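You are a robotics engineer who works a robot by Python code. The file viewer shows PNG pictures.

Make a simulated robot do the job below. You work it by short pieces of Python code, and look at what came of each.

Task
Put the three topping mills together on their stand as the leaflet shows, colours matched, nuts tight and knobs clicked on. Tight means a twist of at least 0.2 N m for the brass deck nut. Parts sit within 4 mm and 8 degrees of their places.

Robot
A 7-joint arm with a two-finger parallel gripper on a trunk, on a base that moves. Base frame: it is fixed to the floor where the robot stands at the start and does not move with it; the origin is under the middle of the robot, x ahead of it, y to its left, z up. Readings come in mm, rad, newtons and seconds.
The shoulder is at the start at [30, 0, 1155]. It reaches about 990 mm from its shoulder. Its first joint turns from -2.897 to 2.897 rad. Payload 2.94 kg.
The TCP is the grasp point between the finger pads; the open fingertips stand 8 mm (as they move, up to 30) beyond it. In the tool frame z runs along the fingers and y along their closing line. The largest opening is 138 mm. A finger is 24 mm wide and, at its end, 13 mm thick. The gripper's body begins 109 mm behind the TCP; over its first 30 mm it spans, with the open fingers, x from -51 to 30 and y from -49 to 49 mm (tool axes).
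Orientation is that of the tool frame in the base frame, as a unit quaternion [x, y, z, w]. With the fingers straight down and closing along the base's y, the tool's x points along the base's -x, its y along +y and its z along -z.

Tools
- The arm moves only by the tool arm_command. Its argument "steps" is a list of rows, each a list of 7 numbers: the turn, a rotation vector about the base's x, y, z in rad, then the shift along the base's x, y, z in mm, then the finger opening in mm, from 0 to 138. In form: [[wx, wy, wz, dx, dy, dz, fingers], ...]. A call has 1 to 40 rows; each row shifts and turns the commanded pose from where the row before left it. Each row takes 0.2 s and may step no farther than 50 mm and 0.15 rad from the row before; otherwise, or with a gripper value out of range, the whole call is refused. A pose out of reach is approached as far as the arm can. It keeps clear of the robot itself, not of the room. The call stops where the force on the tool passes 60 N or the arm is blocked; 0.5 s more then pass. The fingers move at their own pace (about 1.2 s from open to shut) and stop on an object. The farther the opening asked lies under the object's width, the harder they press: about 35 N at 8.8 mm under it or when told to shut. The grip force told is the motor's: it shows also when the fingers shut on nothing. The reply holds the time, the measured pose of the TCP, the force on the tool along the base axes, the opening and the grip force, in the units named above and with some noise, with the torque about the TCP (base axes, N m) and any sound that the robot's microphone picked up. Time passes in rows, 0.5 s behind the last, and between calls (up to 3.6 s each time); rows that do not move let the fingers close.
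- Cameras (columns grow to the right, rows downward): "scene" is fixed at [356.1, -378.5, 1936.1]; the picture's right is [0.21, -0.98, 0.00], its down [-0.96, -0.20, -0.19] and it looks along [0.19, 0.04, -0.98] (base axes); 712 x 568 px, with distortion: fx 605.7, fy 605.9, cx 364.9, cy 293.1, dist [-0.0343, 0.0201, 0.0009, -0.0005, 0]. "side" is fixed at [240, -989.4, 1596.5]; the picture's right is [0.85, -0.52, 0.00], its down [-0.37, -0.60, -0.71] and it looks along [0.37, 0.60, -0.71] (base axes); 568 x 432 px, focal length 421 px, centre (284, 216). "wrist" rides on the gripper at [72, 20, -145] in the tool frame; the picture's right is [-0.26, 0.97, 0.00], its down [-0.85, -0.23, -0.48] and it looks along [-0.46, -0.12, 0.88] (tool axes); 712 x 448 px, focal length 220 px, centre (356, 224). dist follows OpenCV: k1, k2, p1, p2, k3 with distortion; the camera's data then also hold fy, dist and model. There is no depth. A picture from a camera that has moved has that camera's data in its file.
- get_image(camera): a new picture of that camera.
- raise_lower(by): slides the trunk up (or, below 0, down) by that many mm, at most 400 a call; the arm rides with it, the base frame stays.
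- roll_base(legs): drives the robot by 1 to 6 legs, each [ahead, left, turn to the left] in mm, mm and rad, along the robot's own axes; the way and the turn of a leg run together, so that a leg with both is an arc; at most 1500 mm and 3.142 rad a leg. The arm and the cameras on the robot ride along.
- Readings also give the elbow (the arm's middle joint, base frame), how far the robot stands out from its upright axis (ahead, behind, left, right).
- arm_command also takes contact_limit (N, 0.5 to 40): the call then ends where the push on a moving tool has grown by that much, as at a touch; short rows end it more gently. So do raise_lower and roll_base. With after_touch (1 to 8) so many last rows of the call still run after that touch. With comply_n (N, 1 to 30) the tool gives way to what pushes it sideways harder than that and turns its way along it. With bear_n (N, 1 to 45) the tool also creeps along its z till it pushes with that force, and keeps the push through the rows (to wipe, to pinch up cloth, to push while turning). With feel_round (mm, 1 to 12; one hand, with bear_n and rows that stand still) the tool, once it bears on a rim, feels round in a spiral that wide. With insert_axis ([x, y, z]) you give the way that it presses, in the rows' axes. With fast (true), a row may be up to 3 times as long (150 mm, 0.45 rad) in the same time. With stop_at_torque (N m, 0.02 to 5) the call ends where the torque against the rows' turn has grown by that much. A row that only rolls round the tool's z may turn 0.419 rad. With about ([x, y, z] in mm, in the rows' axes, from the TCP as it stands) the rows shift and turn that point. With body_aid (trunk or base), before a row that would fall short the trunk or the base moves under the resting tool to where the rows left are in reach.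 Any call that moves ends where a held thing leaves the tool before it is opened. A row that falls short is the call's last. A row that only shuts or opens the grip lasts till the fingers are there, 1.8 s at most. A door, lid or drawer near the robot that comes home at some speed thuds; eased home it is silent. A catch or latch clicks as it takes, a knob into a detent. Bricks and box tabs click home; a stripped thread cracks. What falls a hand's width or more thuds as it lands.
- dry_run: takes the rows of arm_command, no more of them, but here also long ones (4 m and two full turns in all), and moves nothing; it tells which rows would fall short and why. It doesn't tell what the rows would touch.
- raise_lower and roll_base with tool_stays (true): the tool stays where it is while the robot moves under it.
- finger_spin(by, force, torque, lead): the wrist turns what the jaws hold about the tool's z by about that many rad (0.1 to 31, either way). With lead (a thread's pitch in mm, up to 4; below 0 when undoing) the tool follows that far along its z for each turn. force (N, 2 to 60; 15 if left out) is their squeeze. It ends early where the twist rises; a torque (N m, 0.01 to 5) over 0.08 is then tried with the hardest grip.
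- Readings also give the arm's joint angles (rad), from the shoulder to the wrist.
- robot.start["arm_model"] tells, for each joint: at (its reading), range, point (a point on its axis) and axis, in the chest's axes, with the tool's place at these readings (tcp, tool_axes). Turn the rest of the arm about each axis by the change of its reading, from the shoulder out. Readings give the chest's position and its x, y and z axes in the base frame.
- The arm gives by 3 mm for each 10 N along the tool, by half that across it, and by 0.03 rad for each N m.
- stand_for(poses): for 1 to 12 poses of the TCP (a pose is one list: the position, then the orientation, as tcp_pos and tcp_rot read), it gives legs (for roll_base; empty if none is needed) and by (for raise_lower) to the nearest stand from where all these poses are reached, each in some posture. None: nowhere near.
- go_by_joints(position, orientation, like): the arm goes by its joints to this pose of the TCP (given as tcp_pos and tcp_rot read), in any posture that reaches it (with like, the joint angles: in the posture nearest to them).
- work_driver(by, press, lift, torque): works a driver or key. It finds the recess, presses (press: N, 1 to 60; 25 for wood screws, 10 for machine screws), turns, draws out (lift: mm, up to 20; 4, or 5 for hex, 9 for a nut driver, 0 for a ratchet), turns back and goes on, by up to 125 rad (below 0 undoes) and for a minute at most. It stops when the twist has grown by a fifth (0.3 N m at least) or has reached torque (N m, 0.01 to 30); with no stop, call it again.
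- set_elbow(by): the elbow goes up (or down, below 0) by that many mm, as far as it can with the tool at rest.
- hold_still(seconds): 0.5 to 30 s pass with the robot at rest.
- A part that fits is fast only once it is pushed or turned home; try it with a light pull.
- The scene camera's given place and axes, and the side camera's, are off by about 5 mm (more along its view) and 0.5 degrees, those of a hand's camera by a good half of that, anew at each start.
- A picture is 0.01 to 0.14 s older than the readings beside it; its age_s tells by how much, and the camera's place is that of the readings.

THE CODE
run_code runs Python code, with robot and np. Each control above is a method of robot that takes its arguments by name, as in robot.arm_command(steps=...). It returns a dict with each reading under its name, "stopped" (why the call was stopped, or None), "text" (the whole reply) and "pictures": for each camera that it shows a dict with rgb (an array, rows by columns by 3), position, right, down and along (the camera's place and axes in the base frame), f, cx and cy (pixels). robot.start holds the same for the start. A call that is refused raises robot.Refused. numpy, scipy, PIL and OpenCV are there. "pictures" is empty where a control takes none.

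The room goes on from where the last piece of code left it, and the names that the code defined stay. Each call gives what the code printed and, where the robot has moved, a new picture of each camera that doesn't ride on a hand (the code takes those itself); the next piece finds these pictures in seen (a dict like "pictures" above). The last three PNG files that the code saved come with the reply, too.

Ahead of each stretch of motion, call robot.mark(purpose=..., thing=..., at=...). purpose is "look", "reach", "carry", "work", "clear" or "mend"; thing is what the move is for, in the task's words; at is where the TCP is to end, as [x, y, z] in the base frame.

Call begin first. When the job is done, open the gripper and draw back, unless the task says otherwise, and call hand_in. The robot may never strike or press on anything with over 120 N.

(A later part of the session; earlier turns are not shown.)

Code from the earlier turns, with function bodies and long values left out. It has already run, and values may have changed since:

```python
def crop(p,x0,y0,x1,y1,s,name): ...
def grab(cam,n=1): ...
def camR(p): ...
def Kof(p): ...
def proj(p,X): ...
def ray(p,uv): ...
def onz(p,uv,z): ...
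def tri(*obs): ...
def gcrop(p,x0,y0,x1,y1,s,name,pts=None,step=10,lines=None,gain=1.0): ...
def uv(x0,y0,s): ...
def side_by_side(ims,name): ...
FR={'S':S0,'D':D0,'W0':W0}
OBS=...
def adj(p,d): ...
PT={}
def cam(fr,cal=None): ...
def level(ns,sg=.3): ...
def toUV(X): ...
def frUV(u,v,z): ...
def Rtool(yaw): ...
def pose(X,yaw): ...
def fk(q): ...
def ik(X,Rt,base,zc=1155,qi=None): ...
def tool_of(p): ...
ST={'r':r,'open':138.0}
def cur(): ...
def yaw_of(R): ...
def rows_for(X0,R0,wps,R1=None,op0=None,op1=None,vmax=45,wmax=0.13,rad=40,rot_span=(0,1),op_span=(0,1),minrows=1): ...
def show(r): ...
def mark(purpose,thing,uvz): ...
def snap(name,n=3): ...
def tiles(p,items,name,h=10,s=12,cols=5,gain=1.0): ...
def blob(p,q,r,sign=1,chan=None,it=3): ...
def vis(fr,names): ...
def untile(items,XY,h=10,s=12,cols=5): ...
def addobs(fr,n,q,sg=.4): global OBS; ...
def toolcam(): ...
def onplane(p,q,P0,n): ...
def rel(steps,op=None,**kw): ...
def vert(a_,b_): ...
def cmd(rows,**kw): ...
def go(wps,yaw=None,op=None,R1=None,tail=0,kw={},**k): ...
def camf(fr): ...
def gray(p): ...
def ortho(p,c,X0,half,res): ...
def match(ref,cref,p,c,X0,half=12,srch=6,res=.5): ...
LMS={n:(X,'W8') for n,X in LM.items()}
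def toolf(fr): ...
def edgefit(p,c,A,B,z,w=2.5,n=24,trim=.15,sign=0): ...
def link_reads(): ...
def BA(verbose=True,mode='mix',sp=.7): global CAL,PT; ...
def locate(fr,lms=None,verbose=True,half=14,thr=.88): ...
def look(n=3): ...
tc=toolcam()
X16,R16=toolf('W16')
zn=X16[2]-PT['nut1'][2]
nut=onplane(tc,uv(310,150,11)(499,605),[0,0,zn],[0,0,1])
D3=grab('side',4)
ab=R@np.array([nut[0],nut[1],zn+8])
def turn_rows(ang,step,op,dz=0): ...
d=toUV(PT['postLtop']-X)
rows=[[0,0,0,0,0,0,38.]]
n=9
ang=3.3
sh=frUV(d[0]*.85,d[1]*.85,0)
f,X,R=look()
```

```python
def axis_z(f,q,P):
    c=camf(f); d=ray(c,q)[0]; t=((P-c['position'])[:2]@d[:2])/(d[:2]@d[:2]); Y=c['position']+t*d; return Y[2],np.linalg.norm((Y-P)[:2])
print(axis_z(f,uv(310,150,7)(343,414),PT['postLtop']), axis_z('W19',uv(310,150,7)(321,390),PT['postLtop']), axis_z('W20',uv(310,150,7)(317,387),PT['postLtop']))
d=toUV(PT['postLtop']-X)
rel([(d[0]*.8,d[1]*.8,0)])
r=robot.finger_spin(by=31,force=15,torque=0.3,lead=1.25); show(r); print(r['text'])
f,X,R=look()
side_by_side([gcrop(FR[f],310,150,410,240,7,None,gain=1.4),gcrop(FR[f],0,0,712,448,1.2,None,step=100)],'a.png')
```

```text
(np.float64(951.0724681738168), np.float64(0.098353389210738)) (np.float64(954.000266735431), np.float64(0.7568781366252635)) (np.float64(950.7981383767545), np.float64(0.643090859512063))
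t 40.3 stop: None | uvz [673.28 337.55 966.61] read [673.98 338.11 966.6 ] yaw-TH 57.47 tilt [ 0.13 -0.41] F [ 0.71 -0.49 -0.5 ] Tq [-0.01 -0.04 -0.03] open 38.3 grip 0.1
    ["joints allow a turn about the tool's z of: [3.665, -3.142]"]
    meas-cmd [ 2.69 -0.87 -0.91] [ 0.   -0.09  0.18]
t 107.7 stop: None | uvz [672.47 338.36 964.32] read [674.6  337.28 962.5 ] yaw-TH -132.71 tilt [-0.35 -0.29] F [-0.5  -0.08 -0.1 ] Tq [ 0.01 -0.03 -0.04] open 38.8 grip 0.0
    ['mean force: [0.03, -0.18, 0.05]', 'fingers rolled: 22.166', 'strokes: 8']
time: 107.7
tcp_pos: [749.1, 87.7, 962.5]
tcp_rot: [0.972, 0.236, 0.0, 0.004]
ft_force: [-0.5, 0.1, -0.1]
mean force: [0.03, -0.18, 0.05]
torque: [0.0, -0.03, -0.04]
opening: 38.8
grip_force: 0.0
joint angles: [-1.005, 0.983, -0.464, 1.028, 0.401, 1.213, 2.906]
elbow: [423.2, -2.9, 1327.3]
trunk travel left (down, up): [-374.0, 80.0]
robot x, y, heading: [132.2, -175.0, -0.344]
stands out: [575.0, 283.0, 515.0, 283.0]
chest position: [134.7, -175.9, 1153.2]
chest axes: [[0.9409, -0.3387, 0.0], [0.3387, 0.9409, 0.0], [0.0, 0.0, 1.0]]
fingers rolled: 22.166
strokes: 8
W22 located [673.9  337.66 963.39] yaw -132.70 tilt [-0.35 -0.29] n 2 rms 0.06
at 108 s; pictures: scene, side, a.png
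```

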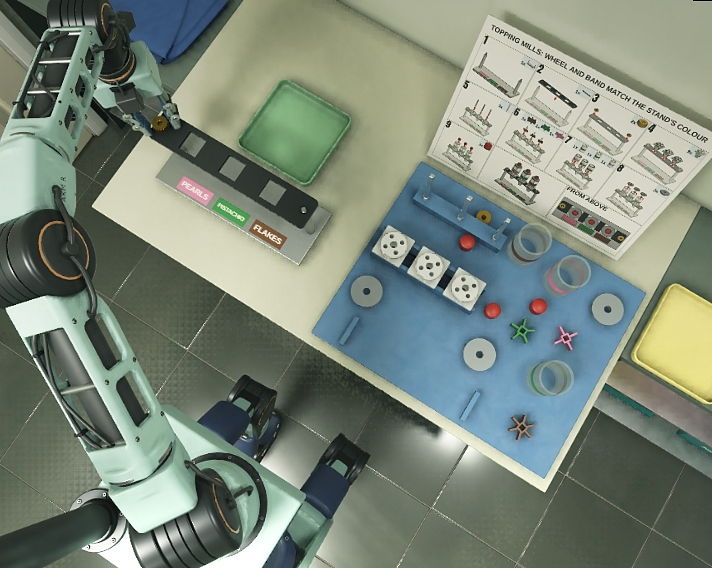

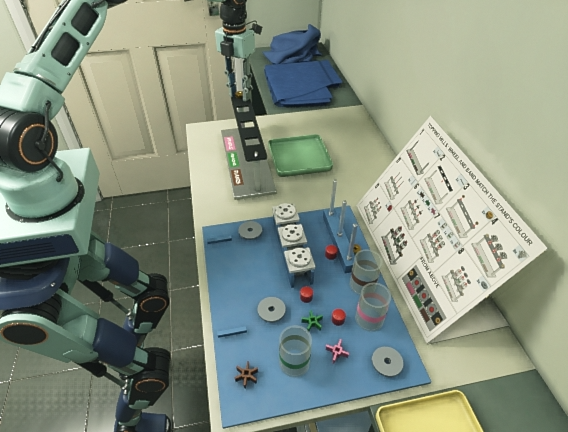

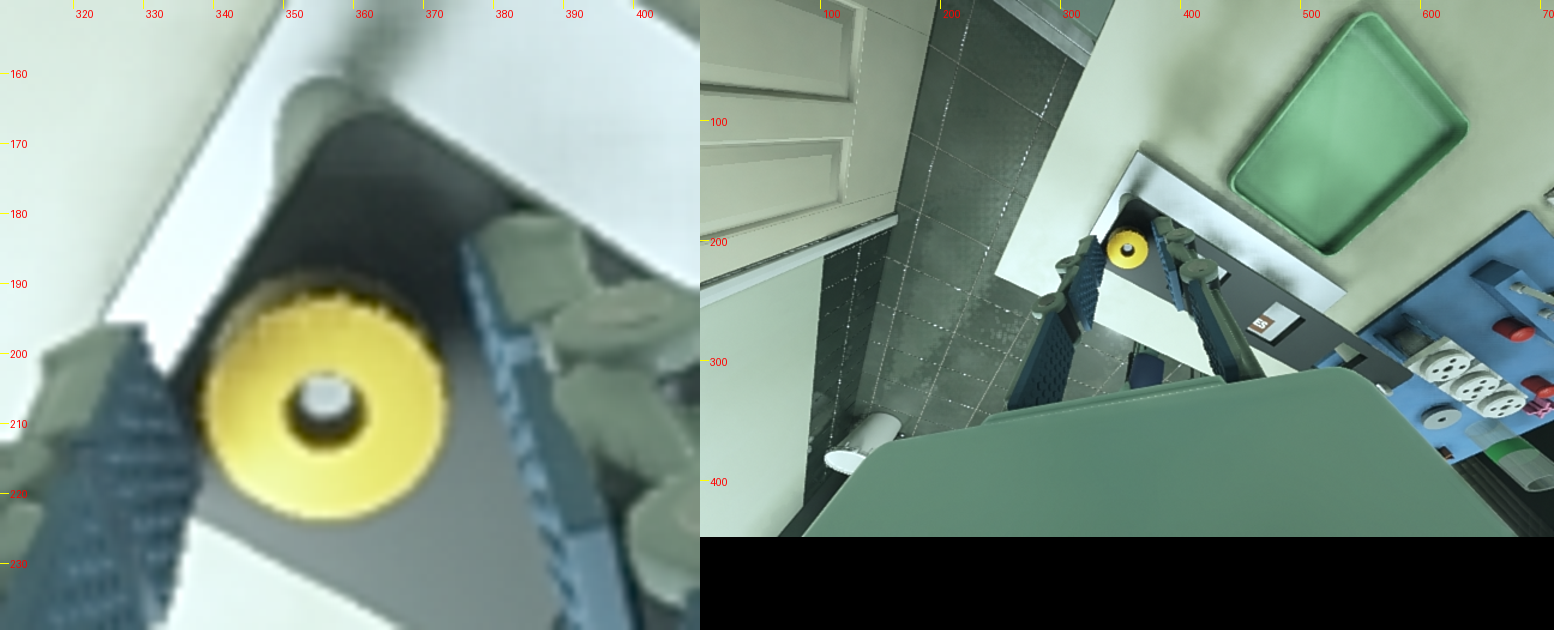

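```python
print(axis_z(f,uv(310,150,7)(324,407),PT['postLtop']), R.T@(PT['postLtop']-X))
r=robot.finger_spin(by=20,force=15,torque=0.3,lead=1.25); show(r)
f,X,R=look()
side_by_side([gcrop(FR[f],310,150,410,240,7,None,gain=1.4),gcrop(FR[f],0,0,712,448,1.2,None,step=100)],'a.png')
```

```text
(np.float64(946.5840299261647), np.float64(0.6967230157454132)) [-0.56  0.35 23.24]
t 127.4 stop: the twist at the wrist rose to the torque asked for | uvz [672.86 336.32 963.72] read [674.61 336.96 963.8 ] yaw-TH -33.24 tilt [-0.42 -0.12] F [ 0.96 -0.29  0.5 ] Tq [-0.03 -0.01 -0.01] open 38.0 grip 0.0
    ['mean force: [-0.28, -0.02, -0.2]', 'fingers rolled: 1.1', 'strokes: 3', 'stopped: the twist at the wrist rose to the torque asked for']
W23 located [674.47 337.47 962.79] yaw -33.20 tilt [-0.32 -0.2 ] n 6 rms 0.11
at 127 s; pictures: scene, side, a.png
```

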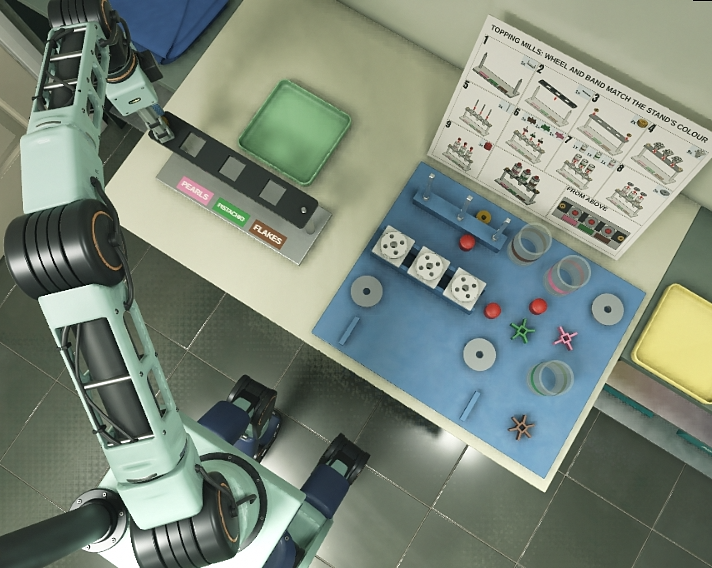

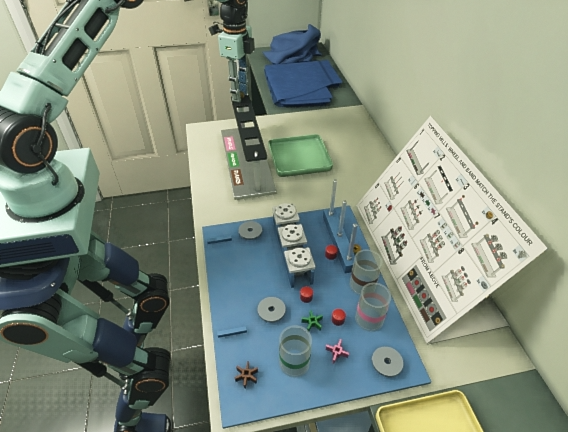

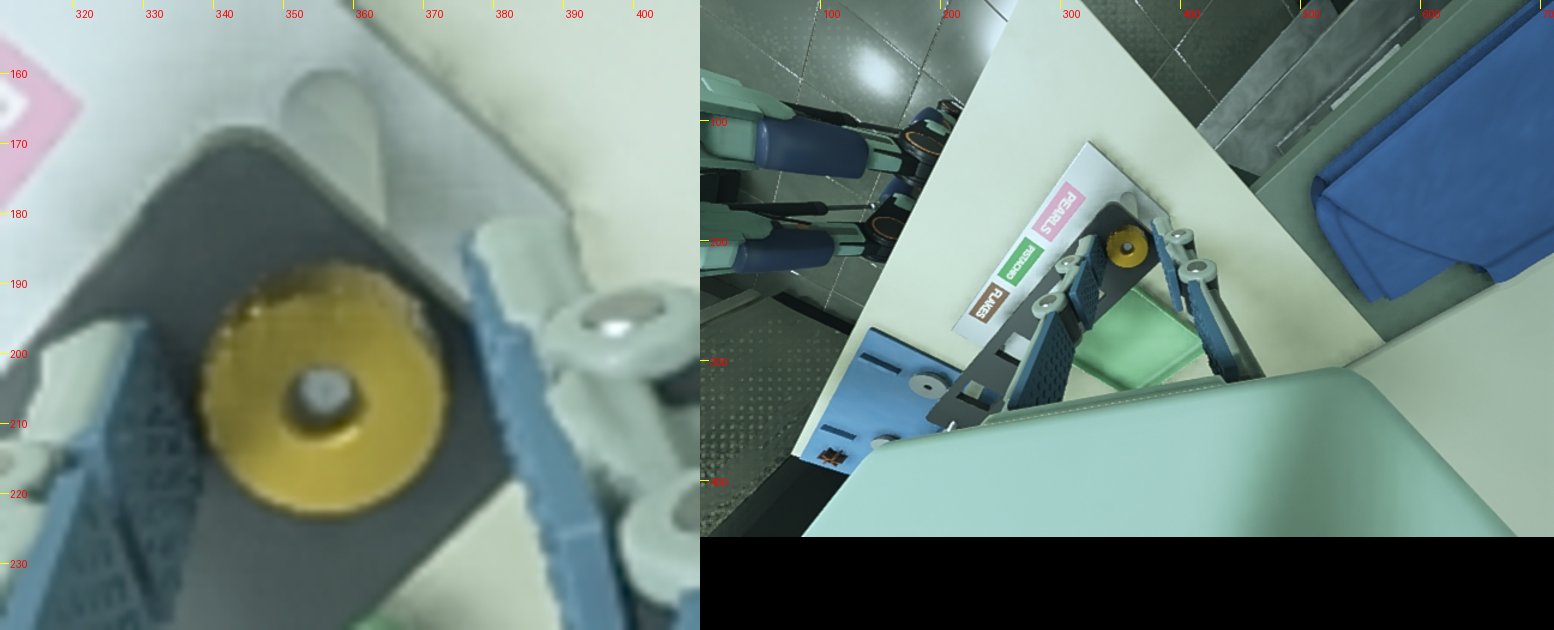

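```python
tc=toolcam(); a=uv(310,150,11)
print('tips',onplane(tc,a(305,485),[0,-13.3,0],[0,1,0]),onplane(tc,a(305,485),[11,0,0],[1,0,0]),onplane(tc,a(640,395),[11,0,0],[1,0,0]))
print(toUV(PT['nut2']),toUV(PT['sh2top']),toUV(PT['sh3top']),toUV(tri((cam('S'),(427.5,155)),(cam('D'),(356,205)))[0]),toUV(tri((cam('S'),(489,14.5)),(cam('D'),(430,116)))[0]))
def sync(X,R): ST['cmd']=X.copy(); ST['cmdR']=R.copy()
sync(X,R)
mark('reach','brass deck nut',(872.4,-231.6,842))
go([(674.5,337.5,1015),(872.4,-215,1025),(872.4,-231.6,880)],yaw=0,op=42,rad=[30,35],rot_span=(.06,.7))
f,X,R=look(); print(R.T@(PT['nut2']-X))
crop(FR[f],0,0,712,448,2,'a.png')
```

```text
tips [ 11.06 -13.3   28.27] [ 11.   -13.33  28.43] [11.   12.89 29.3 ]
[ 872.36 -231.7   822.28] [ 842.74 -194.21  948.31] [ 842.3  -269.34  948.36] [929.63 -74.68 807.22] [1078.83  -71.1  1065.42]
t 131.9 stop: None | uvz [ 869.59 -233.94  882.68] read [ 870.55 -232.66  881.  ] yaw-TH 0.24 tilt [-0.21  0.31] F [-0.43  0.59  0.2 ] Tq [ 0.02 -0.06 -0.02] open 42.0 grip 0.1
    ["joints allow a turn about the tool's z of: [3.491, -3.142]"]
    meas-cmd [-2.81 -2.34  2.68] [-0.21  0.31  0.24]
W24 located [ 869.43 -233.47  881.71] yaw 0.19 tilt [-0.23  0.32] n 2 rms 0.12
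[-3.27  1.99 59.41]
at 132 s; pictures: scene, side, a.png
```

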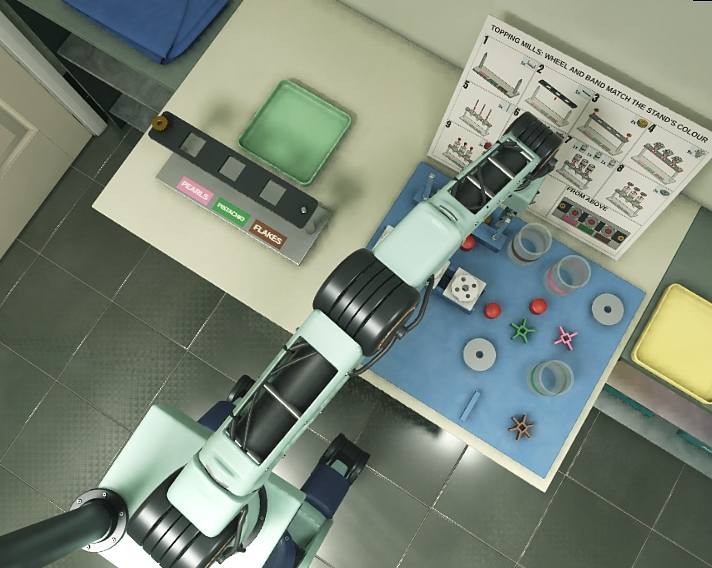

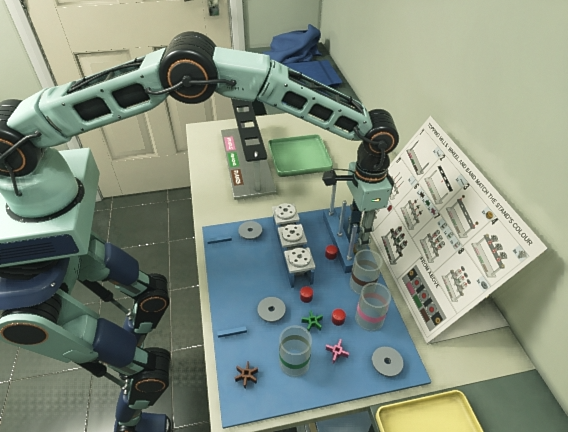

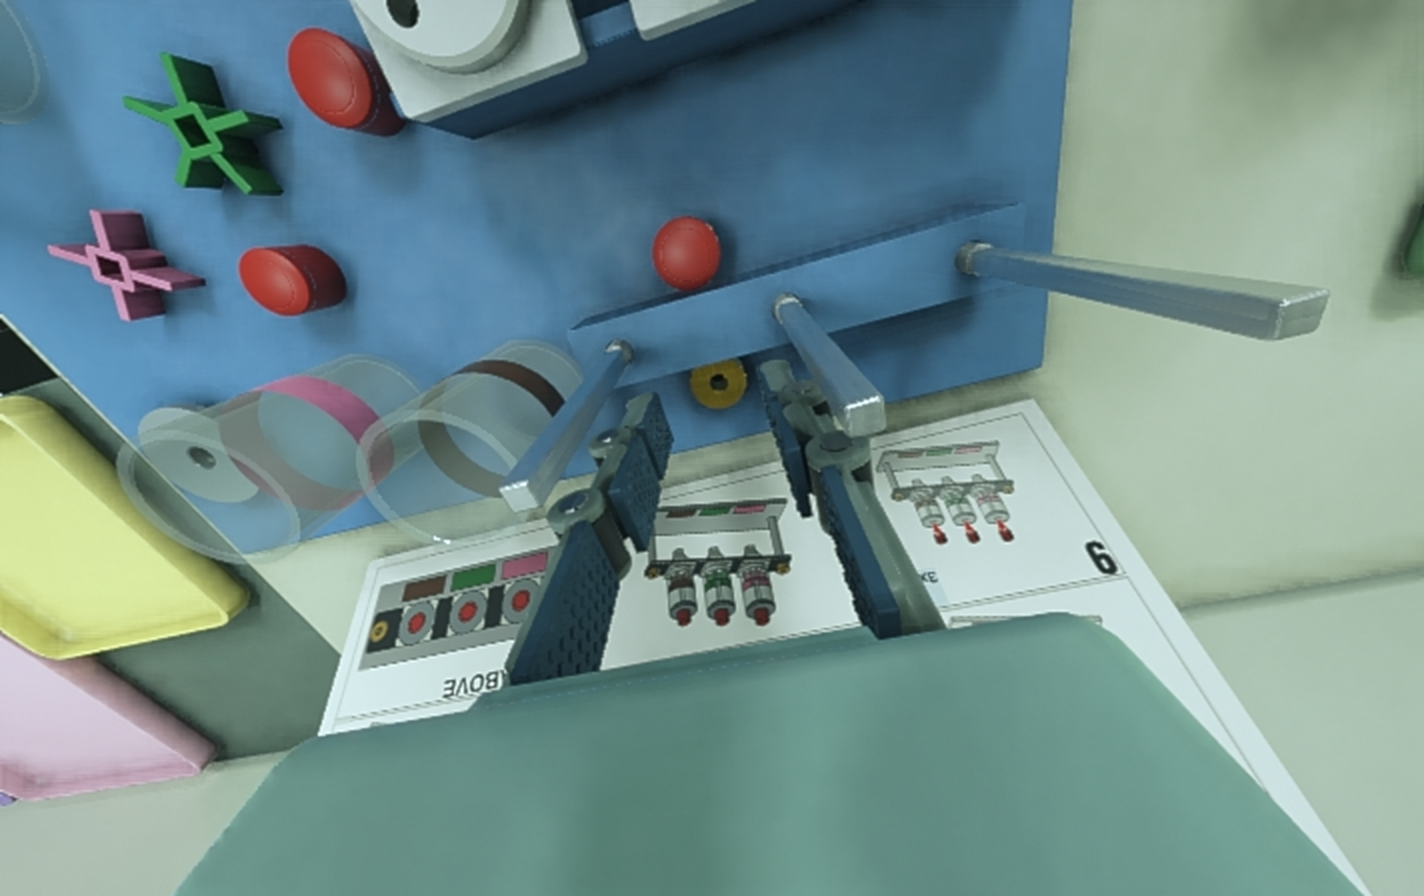

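```python
i24=vis('W24',['nut2','sh1top','sh2top','sh3top','sh1col','sh2col','sh3col','knob1','knob2','knob3','whG','whP','lid3','mat2','rackc','body3c3','body3c4'])
tiles(FR['W24'],i24,'a.png',h=20,s=7,cols=5)
gcrop(FR['W24'],310,220,520,320,7,'b.png')
```

```text
at 132 s; pictures: a.png, b.png
```

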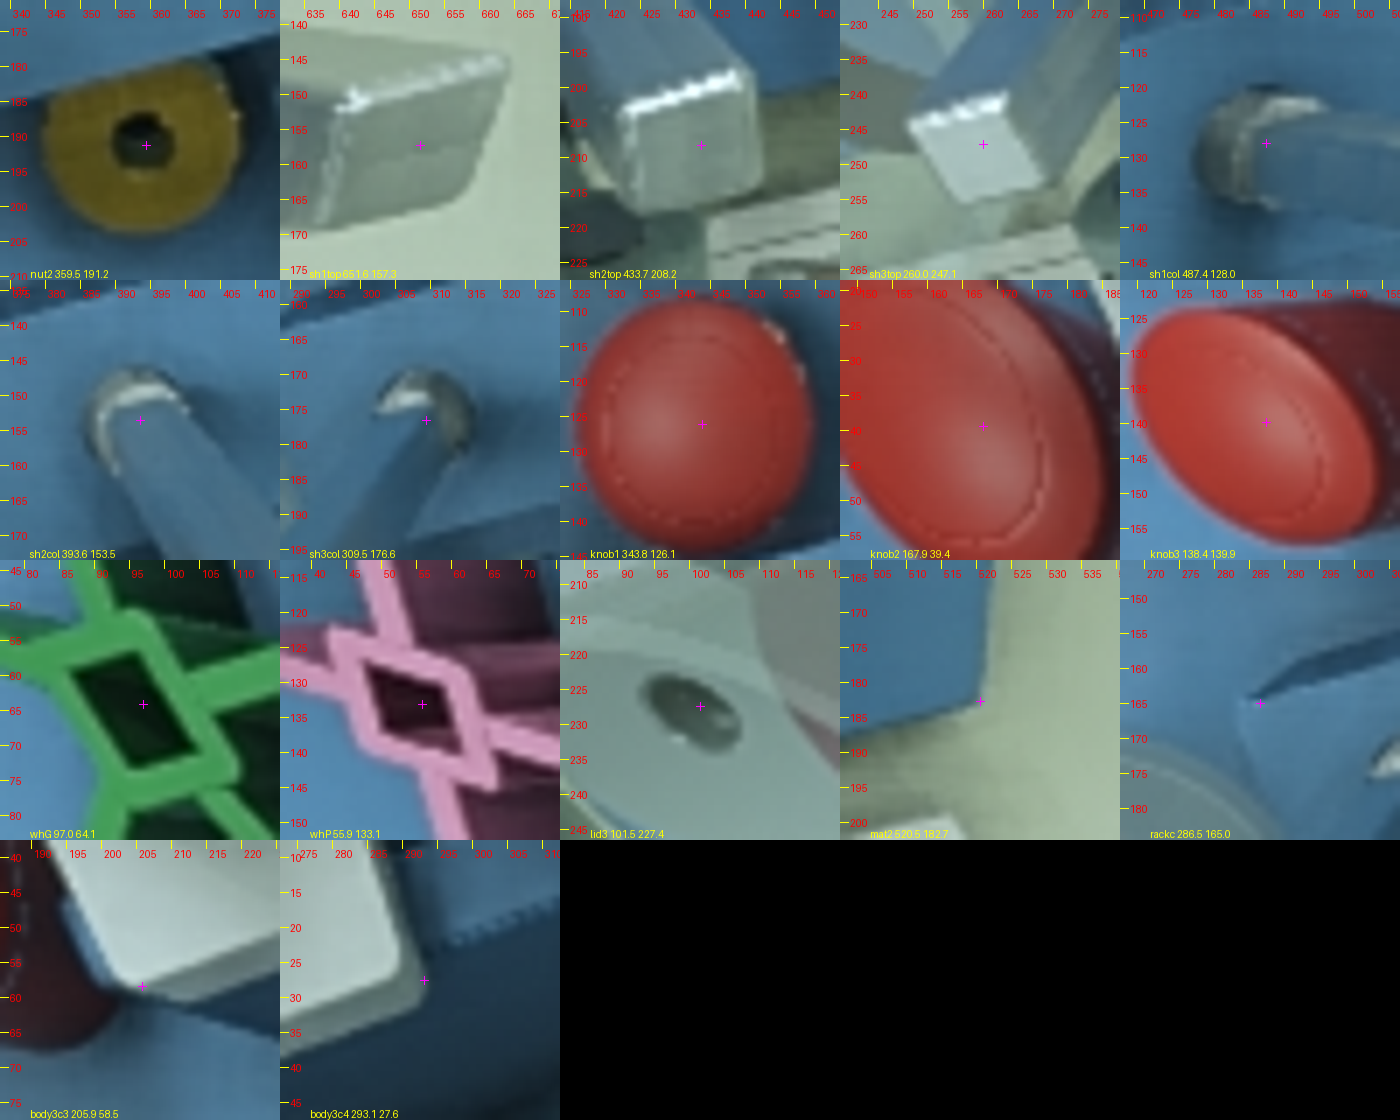

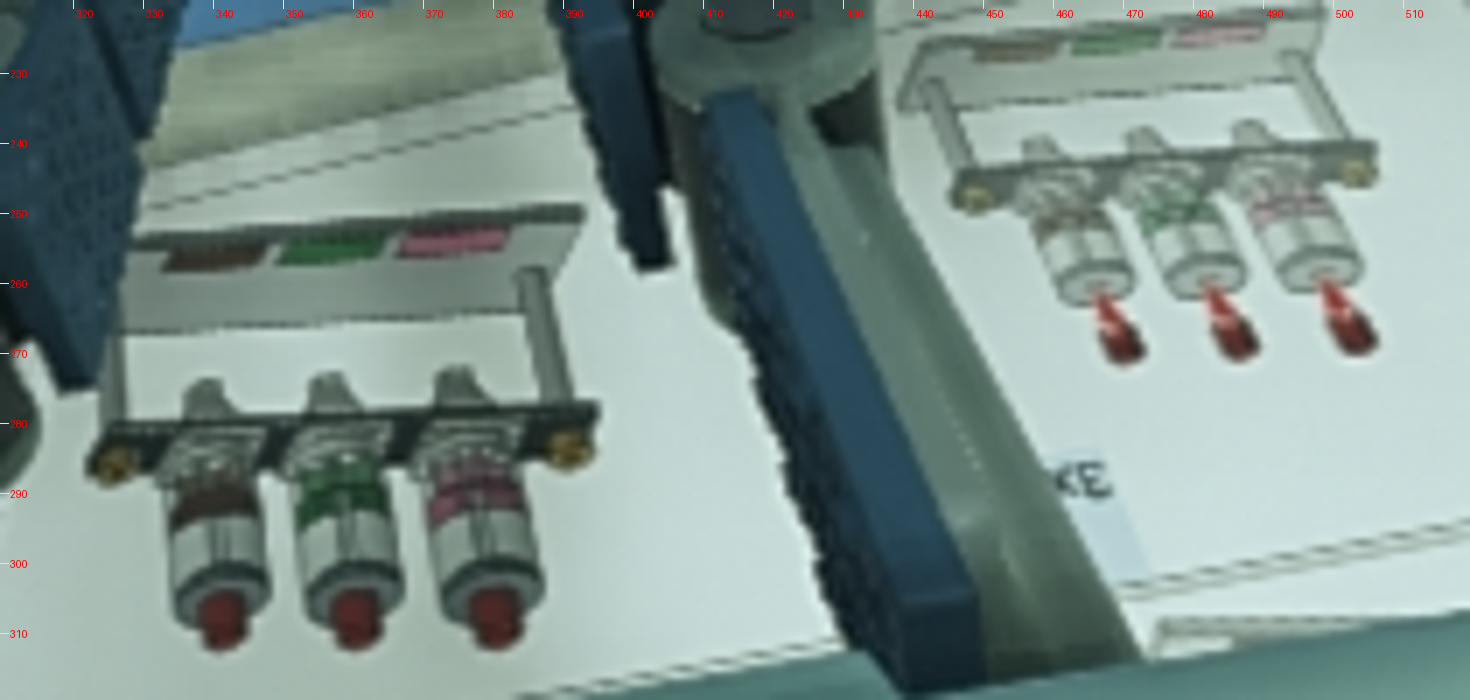

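```python
for XY,sg in [((142,143),.3),((409,150),.6),((696,150),.5),((979,155),.5),((692,424),.8),((1255,427),1.),((134,710),.4),((415,713),.4),((692,713),.5),((980,703),.5),((1237,701),.6)]:
    addobs('W24',*untile(i24,XY,h=20,s=7,cols=5),sg)
OBS=[o for o in OBS if not(o[1]=='body3c4' and o[0] in 'SD')] 
BA(False)
for n in ['nut2','sh1top','sh2top','sh3top','knob1','knob3','whG','whP','lid3']: print(n,toUV(PT[n]))
X,R=toolf('W24'); sync(X,R); t=toUV(PT['nut2']); print(toUV(X))
go([(t[0],t[1],862),(t[0],t[1],853)],yaw=0,vmax=12,rad=5)
f,X,R=look(); 
q=blob(FR[f],proj(camf(f),PT['nut2'])[0],9); Xn=onz(camf(f),q,PT['nut2'][2]); print(toUV(Xn), R.T@(Xn-X))
gcrop(FR[f],290,150,440,270,6,'a.png',gain=1.4,pts=q)
```

```text
mix cost 81.4 prior 30.0
nut2 [ 871.7  -231.56  821.76]
sh1top [ 842.2  -119.28  947.93]
sh2top [ 842.59 -194.03  948.05]
sh3top [ 842.45 -269.09  948.05]
knob1 [ 811.35 -229.58  828.9 ]
knob3 [ 776.44 -404.19  828.34]
whG [ 721.08 -401.81  822.17]
whP [ 752.51 -476.89  822.27]
lid3 [ 841.63 -517.51  819.29]
[ 869.68 -233.28  881.95]
t 133.1 stop: None | uvz [ 876.1  -232.02  851.92] read [ 875.8  -230.12  851.7 ] yaw-TH 0.06 tilt [ 0.05 -0.19] F [-0.32 -0.01  0.4 ] Tq [-0.02 -0.04 -0.01] open 42.0 grip 0.0
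    ["joints allow a turn about the tool's z of: [3.491, -3.142]"]
    meas-cmd [ 4.4  -0.45 -1.08] [ 0.05 -0.19  0.06]
locate failed []
[ 873.32 -231.39  821.76] [ 2.72 -0.44 30.03]
at 133 s; pictures: scene, side, a.png
```

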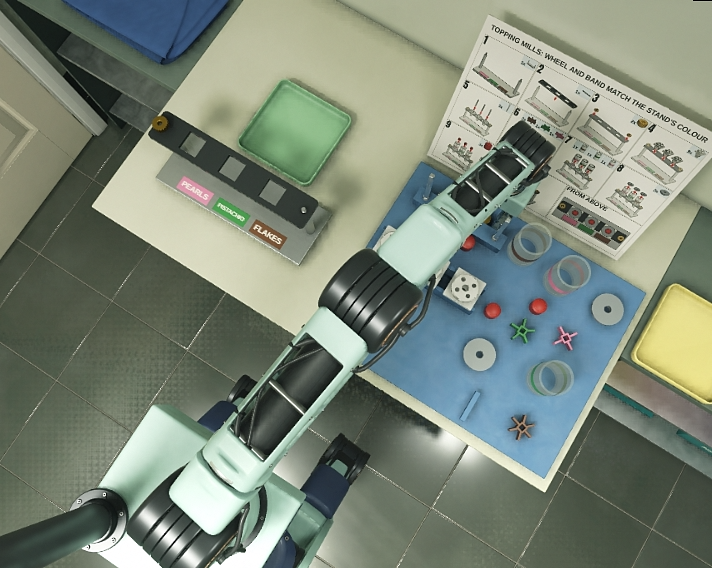

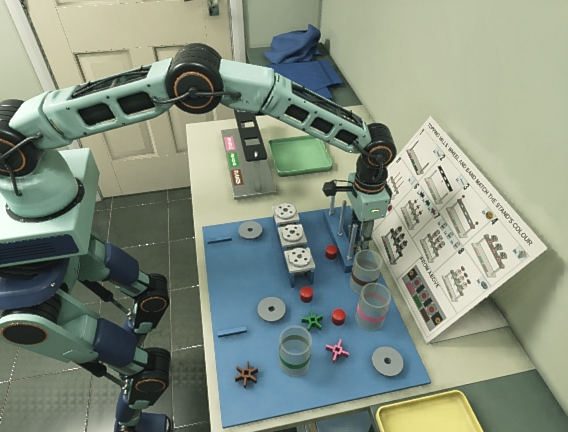

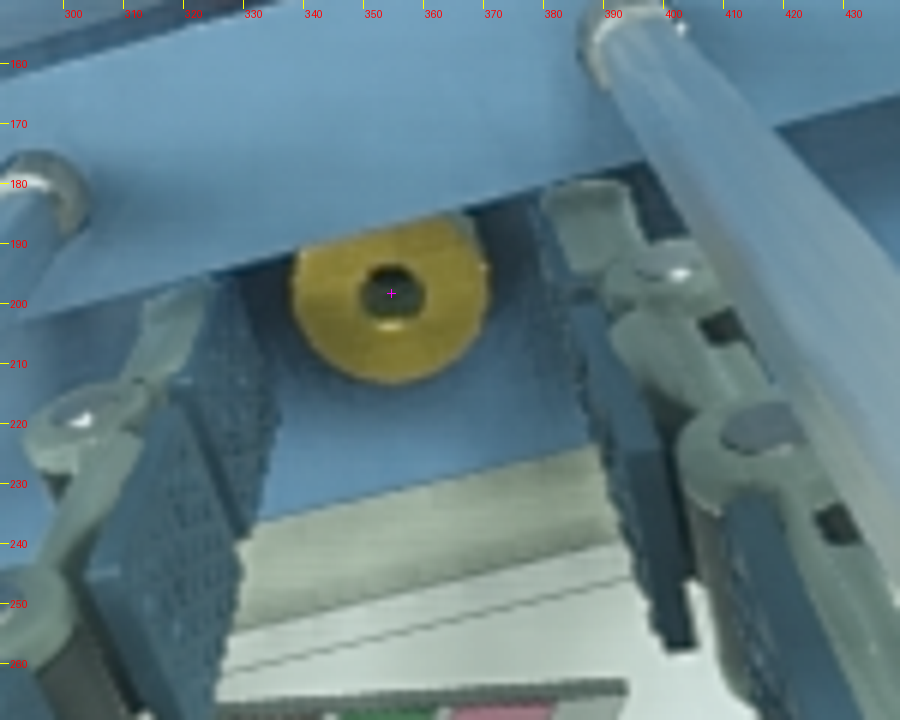

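```python
LMS.update({'rackc24':(PT['rackc'].copy(),'W24'),'mat2_24':(PT['mat2'].copy(),'W24'),'whP24':(PT['whP'].copy(),'W24'),'knob1_24':(PT['knob1'].copy(),'W24')})
X,R=locate(f); print(R.T@(PT['nut2']-X))
r=rel([(-1.5,-0.3,-3),(-0.8,0,-3),(0,0,-2.7)],contact_limit=4)
if r['stopped'] is None: rel([(0,0,0)],op=17)
f,X,R=look()
q=blob(FR[f],proj(camf(f),PT['nut2'])[0],9); Xn=onz(camf(f),q,PT['nut2'][2]); print(toUV(Xn), R.T@(Xn-X)); nut=R.T@(Xn-X)
gcrop(FR[f],290,150,440,270,6,'a.png',gain=1.4,pts=q)
```

```text
W25 located [ 874.18 -231.    851.23] yaw 0.08 tilt [ 0.06 -0.18] n 3 rms 0.14
[ 2.58 -0.59 29.46]
t 134.0 stop: None | uvz [ 870.38 -231.86  843.57] read [ 871.87 -231.01  843.4 ] yaw-TH 0.12 tilt [ 0.08 -0.23] F [-0.39  0.5   0.6 ] Tq [-0.01 -0.03 -0.02] open 42.0 grip 0.0
    ["joints allow a turn about the tool's z of: [3.491, -3.142]"]
    meas-cmd [ 0.98  0.   -0.73] [ 0.08 -0.23  0.12]
t 134.8 stop: None | uvz [ 870.63 -231.81  843.57] read [ 871.87 -231.01  843.3 ] yaw-TH -0.24 tilt [ 0.1  -0.24] F [0.06 0.13 0.  ] Tq [-0.03 -0.01 -0.02] open 26.4 grip 30.4
    ['mean force: [-0.12, 0.02, -0.02]', "joints allow a turn about the tool's z of: [3.491, -3.142]"]
    meas-cmd [ 1.23  0.06 -0.73] [ 0.1  -0.24 -0.24]
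W26 located [ 871.04 -231.28  842.99] yaw -0.25 tilt [ 0.09 -0.23] n 2 rms 0.03
[ 870.81 -231.26  821.76] [ 0.32 -0.01 21.23]
at 135 s; pictures: scene, side, a.png
```

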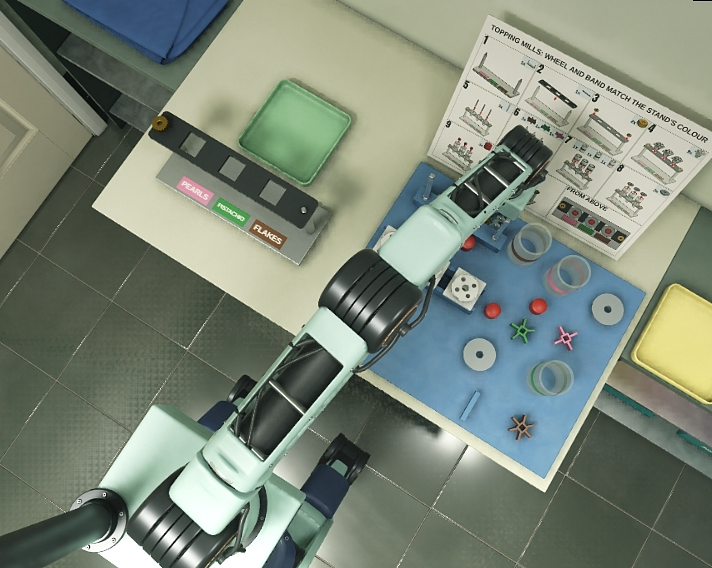

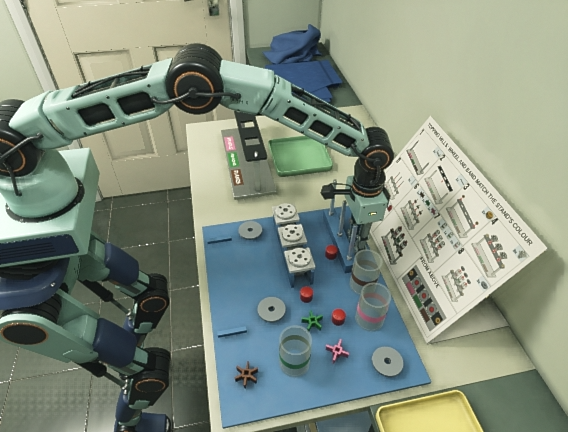

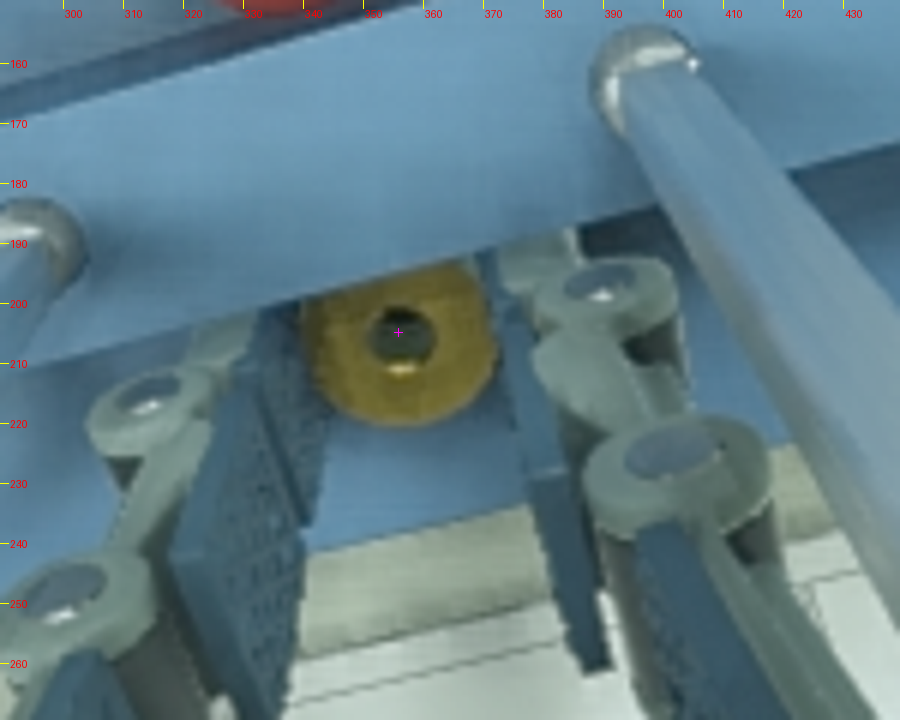

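```python
nut=onplane(toolcam(),uv(290,150,6)(403,336),[0,0,21.2],[0,0,1]); print(nut)
t=toUV(PT['postRtop']); mark('carry','brass deck nut',(t[0],t[1],974))
ST['cmd']=X.copy()-frUV(0.5,0,0)
go([(874,-231.3,1025),(t[0]+10,t[1]-12,1020),(t[0],t[1],984)],yaw=0,rad=[30,20])
f,X,R=look(); d=toUV(PT['postRtop']-(X+R@[nut[0],nut[1],37.5])); print(d)
side_by_side([gcrop(FR[f],310,150,410,240,7,None,gain=1.4,pts=proj(toolcam(),nut)),gcrop(FR[f],0,0,712,448,1.2,None,step=100)],'a.png')
```

```text
[-0.3   0.42 21.2 ]
t 138.3 stop: None | uvz [678.25  36.18 984.75] read [679.58  37.17 983.4 ] yaw-TH -0.20 tilt [-0.01 -0.2 ] F [-0.21 -0.29 -1.4 ] Tq [ 0.02 -0.02  0.02] open 26.4 grip 29.8
    ["joints allow a turn about the tool's z of: [3.491, -4.189]"]
    meas-cmd [ 1.61 -0.94  0.75] [-0.  -0.2 -0.2]
W27 located [678.74  37.61 984.38] yaw -0.23 tilt [ 0.03 -0.22] n 13 rms 0.27
[-2.54 -0.92 -6.83]
at 138 s; pictures: scene, side, a.png
```

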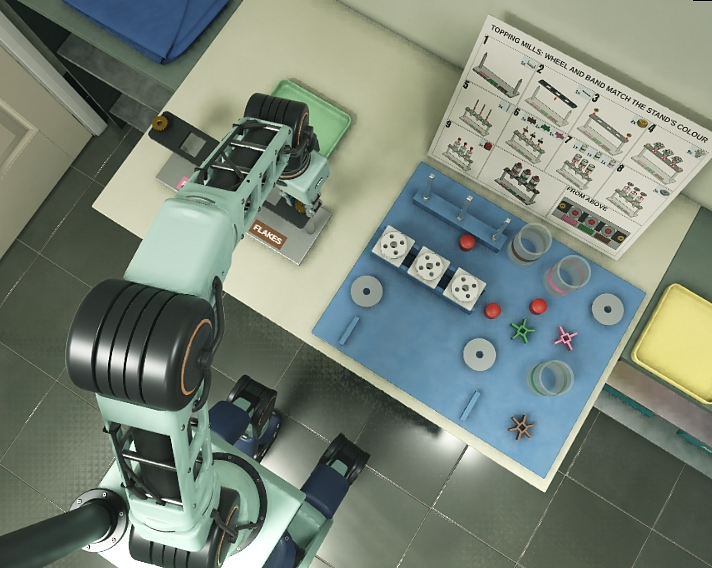

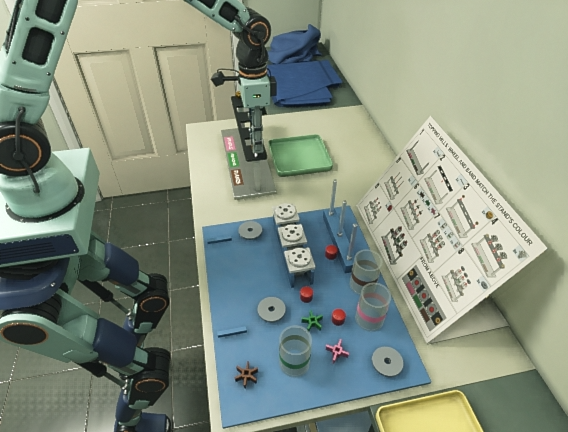

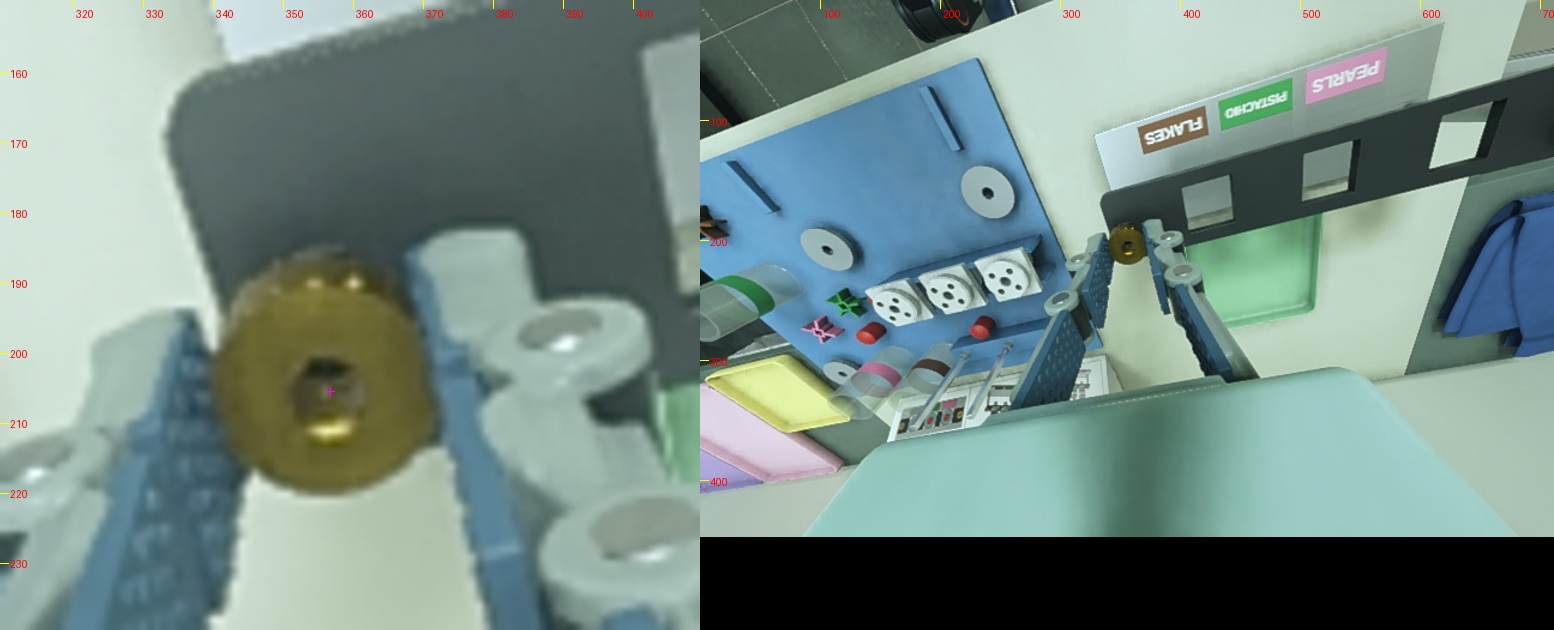

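```python
for n,(X0,ref) in LMS.items():
    q=proj(camf(f),X0)[0]
    if 18<q[0]<694 and 18<q[1]<325:
        d_,sc=match(FR[ref],camf(ref),FR[f],camf(f),X0,half=14); print(n,d_,round(float(sc),2),end='; ')
print()
rel([(d[0]*.8,d[1]*.6,-3.5)])
f,X,R=look(); d=toUV(PT['postRtop']-(X+R@[nut[0],nut[1],37.5])); print(d)
```

```text
fl1 [-0.16 -0.52] 0.94; fl2 [-0.03  0.04] 0.94; pi1 [-0.07 -0.46] 0.93; pi2 [0.03 0.1 ] 0.92; pe1 [ 0.01 -0.2 ] 0.75; pe2 [0.02 0.05] 0.97; lid1 [-0.01 -0.65] 0.99; mat1 [-0.14  0.15] 0.95; st_c1 None 0.0; st_c4 [-0.61  0.24] 0.82; lid2 [ 0.08 -0.  ] 0.96; body1 [0.07 0.05] 0.94; body2 [ 0.04 -0.02] 0.94; body3 [0.08 0.07] 0.95; whG [-0.08 -0.39] 0.83; whP [-0.14 -0.16] 0.93; mat2 None 0.0; rackc [ 0.98 -1.25] 0.69; rackc24 [0.05 1.88] 0.51; mat2_24 [-1.34  2.43] 0.9; whP24 [ 0.04 -0.23] 0.88; knob1_24 [0.04 0.34] 0.79; 
t 138.9 stop: None | uvz [676.28  36.1  982.9 ] read [676.78  37.86 982.9 ] yaw-TH -0.28 tilt [-0.03 -0.15] F [ 0.14 -0.38 -0.8 ] Tq [-0.04 -0.   -0.01] open 26.4 grip 29.6
    ["joints allow a turn about the tool's z of: [3.491, -4.189]"]
    meas-cmd [ 1.67 -0.47  2.4 ] [-0.03 -0.15 -0.28]
W28 located [676.45  37.58 982.35] yaw -0.24 tilt [ 0.07 -0.19] n 15 rms 0.67
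[-0.23 -0.92 -4.8 ]
at 139 s; pictures: scene, side
```

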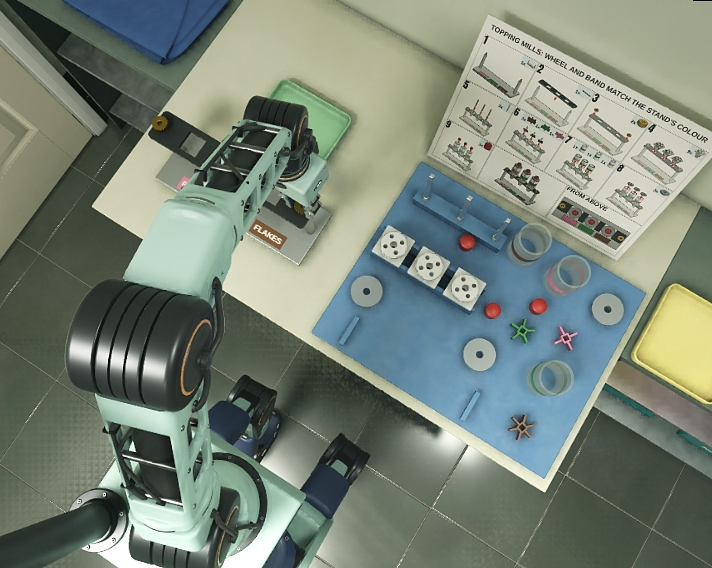

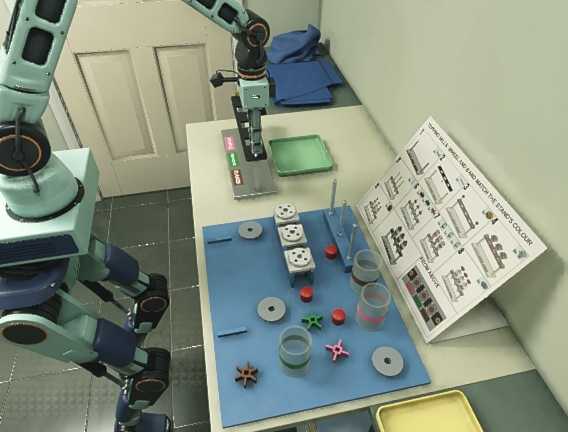

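```python
for n in ['mat2_24','rackc24','mat2','rackc']: LMS.pop(n,None)
r=rel([(0,-0.7,-2)]+[(0,0,-2)]*6,contact_limit=4)
f,X,R=look(); d=toUV(PT['postRtop']-(X+R@nut)); print(d)
gcrop(FR[f],310,150,410,240,7,'a.png',gain=1.4,pts=proj(toolcam(),nut))
```

```text
t 140.4 stop: stopped in row 5: the force on the tool changed by as much as was asked; the commanded pose now lies on the row's line, as far along as the tool got | uvz [675.29  35.04 977.28] read [676.3   36.52 975.7 ] yaw-TH -0.18 tilt [ 0.15 -0.27] F [ 0.98  1.1  -1.3 ] Tq [ 0.08 -0.05 -0.03] open 26.4 grip 29.4
    ["joints allow a turn about the tool's z of: [3.491, -4.189]", "stopped in row 5: the force on the tool changed by as much as was asked; the commanded pose now lies on the row's line, as far along as the tool got"]
    meas-cmd [0. 0. 0.] [0. 0. 0.]
W29 located [676.04  36.9  975.33] yaw -0.22 tilt [ 0.19 -0.26] n 11 rms 0.17
[  0.21  -0.26 -14.08]
at 140 s; pictures: scene, side, a.png
```

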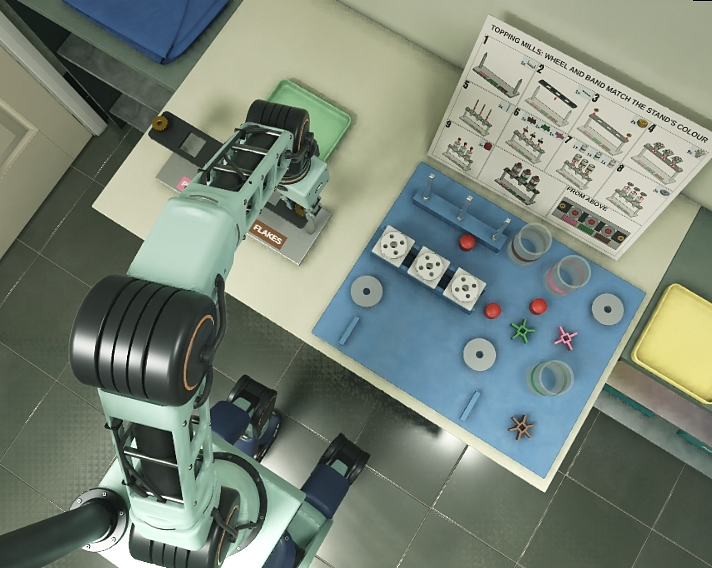

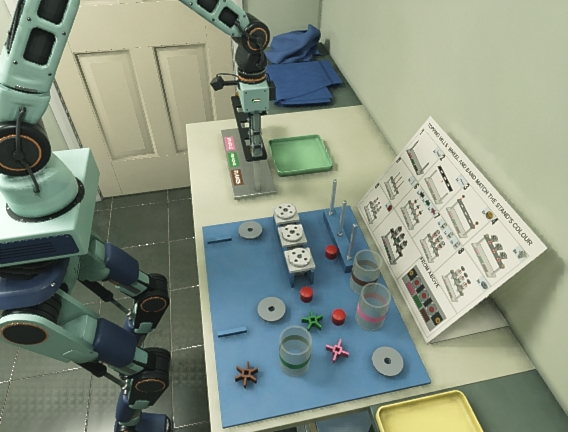

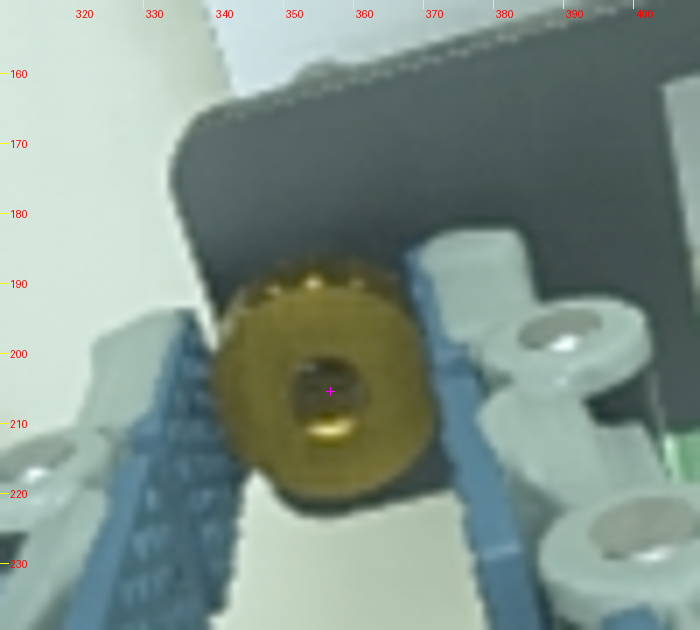

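```python
t=toUV(PT['postRtop']); mark('work','brass deck nut',(t[0],t[1],967))
r=cmd(turn_rows(2.6,.3,17),bear_n=5)
f,X,R=look(); d=toUV(PT['postRtop']-(X+R@nut)); print(d)
gcrop(FR[f],310,150,410,240,7,'a.png',gain=1.4,pts=proj(toolcam(),nut))
```

```text
t 142.6 stop: None | uvz [675.66  37.41 972.87] read [676.5   37.44 972.7 ] yaw-TH -149.19 tilt [ 0.14 -0.07] F [-0.17  3.13  3.6 ] Tq [ 0.   -0.01  0.02] open 26.4 grip 29.3
    ["joints allow a turn about the tool's z of: [0.873, -6.283]"]
    meas-cmd [0. 0. 0.] [0. 0. 0.]
W30 located [677.31  37.06 972.99] yaw -149.15 tilt [ 0.14 -0.09] n 7 rms 0.09
[ -0.65   0.52 -11.74]
at 143 s; pictures: scene, side, a.png
```

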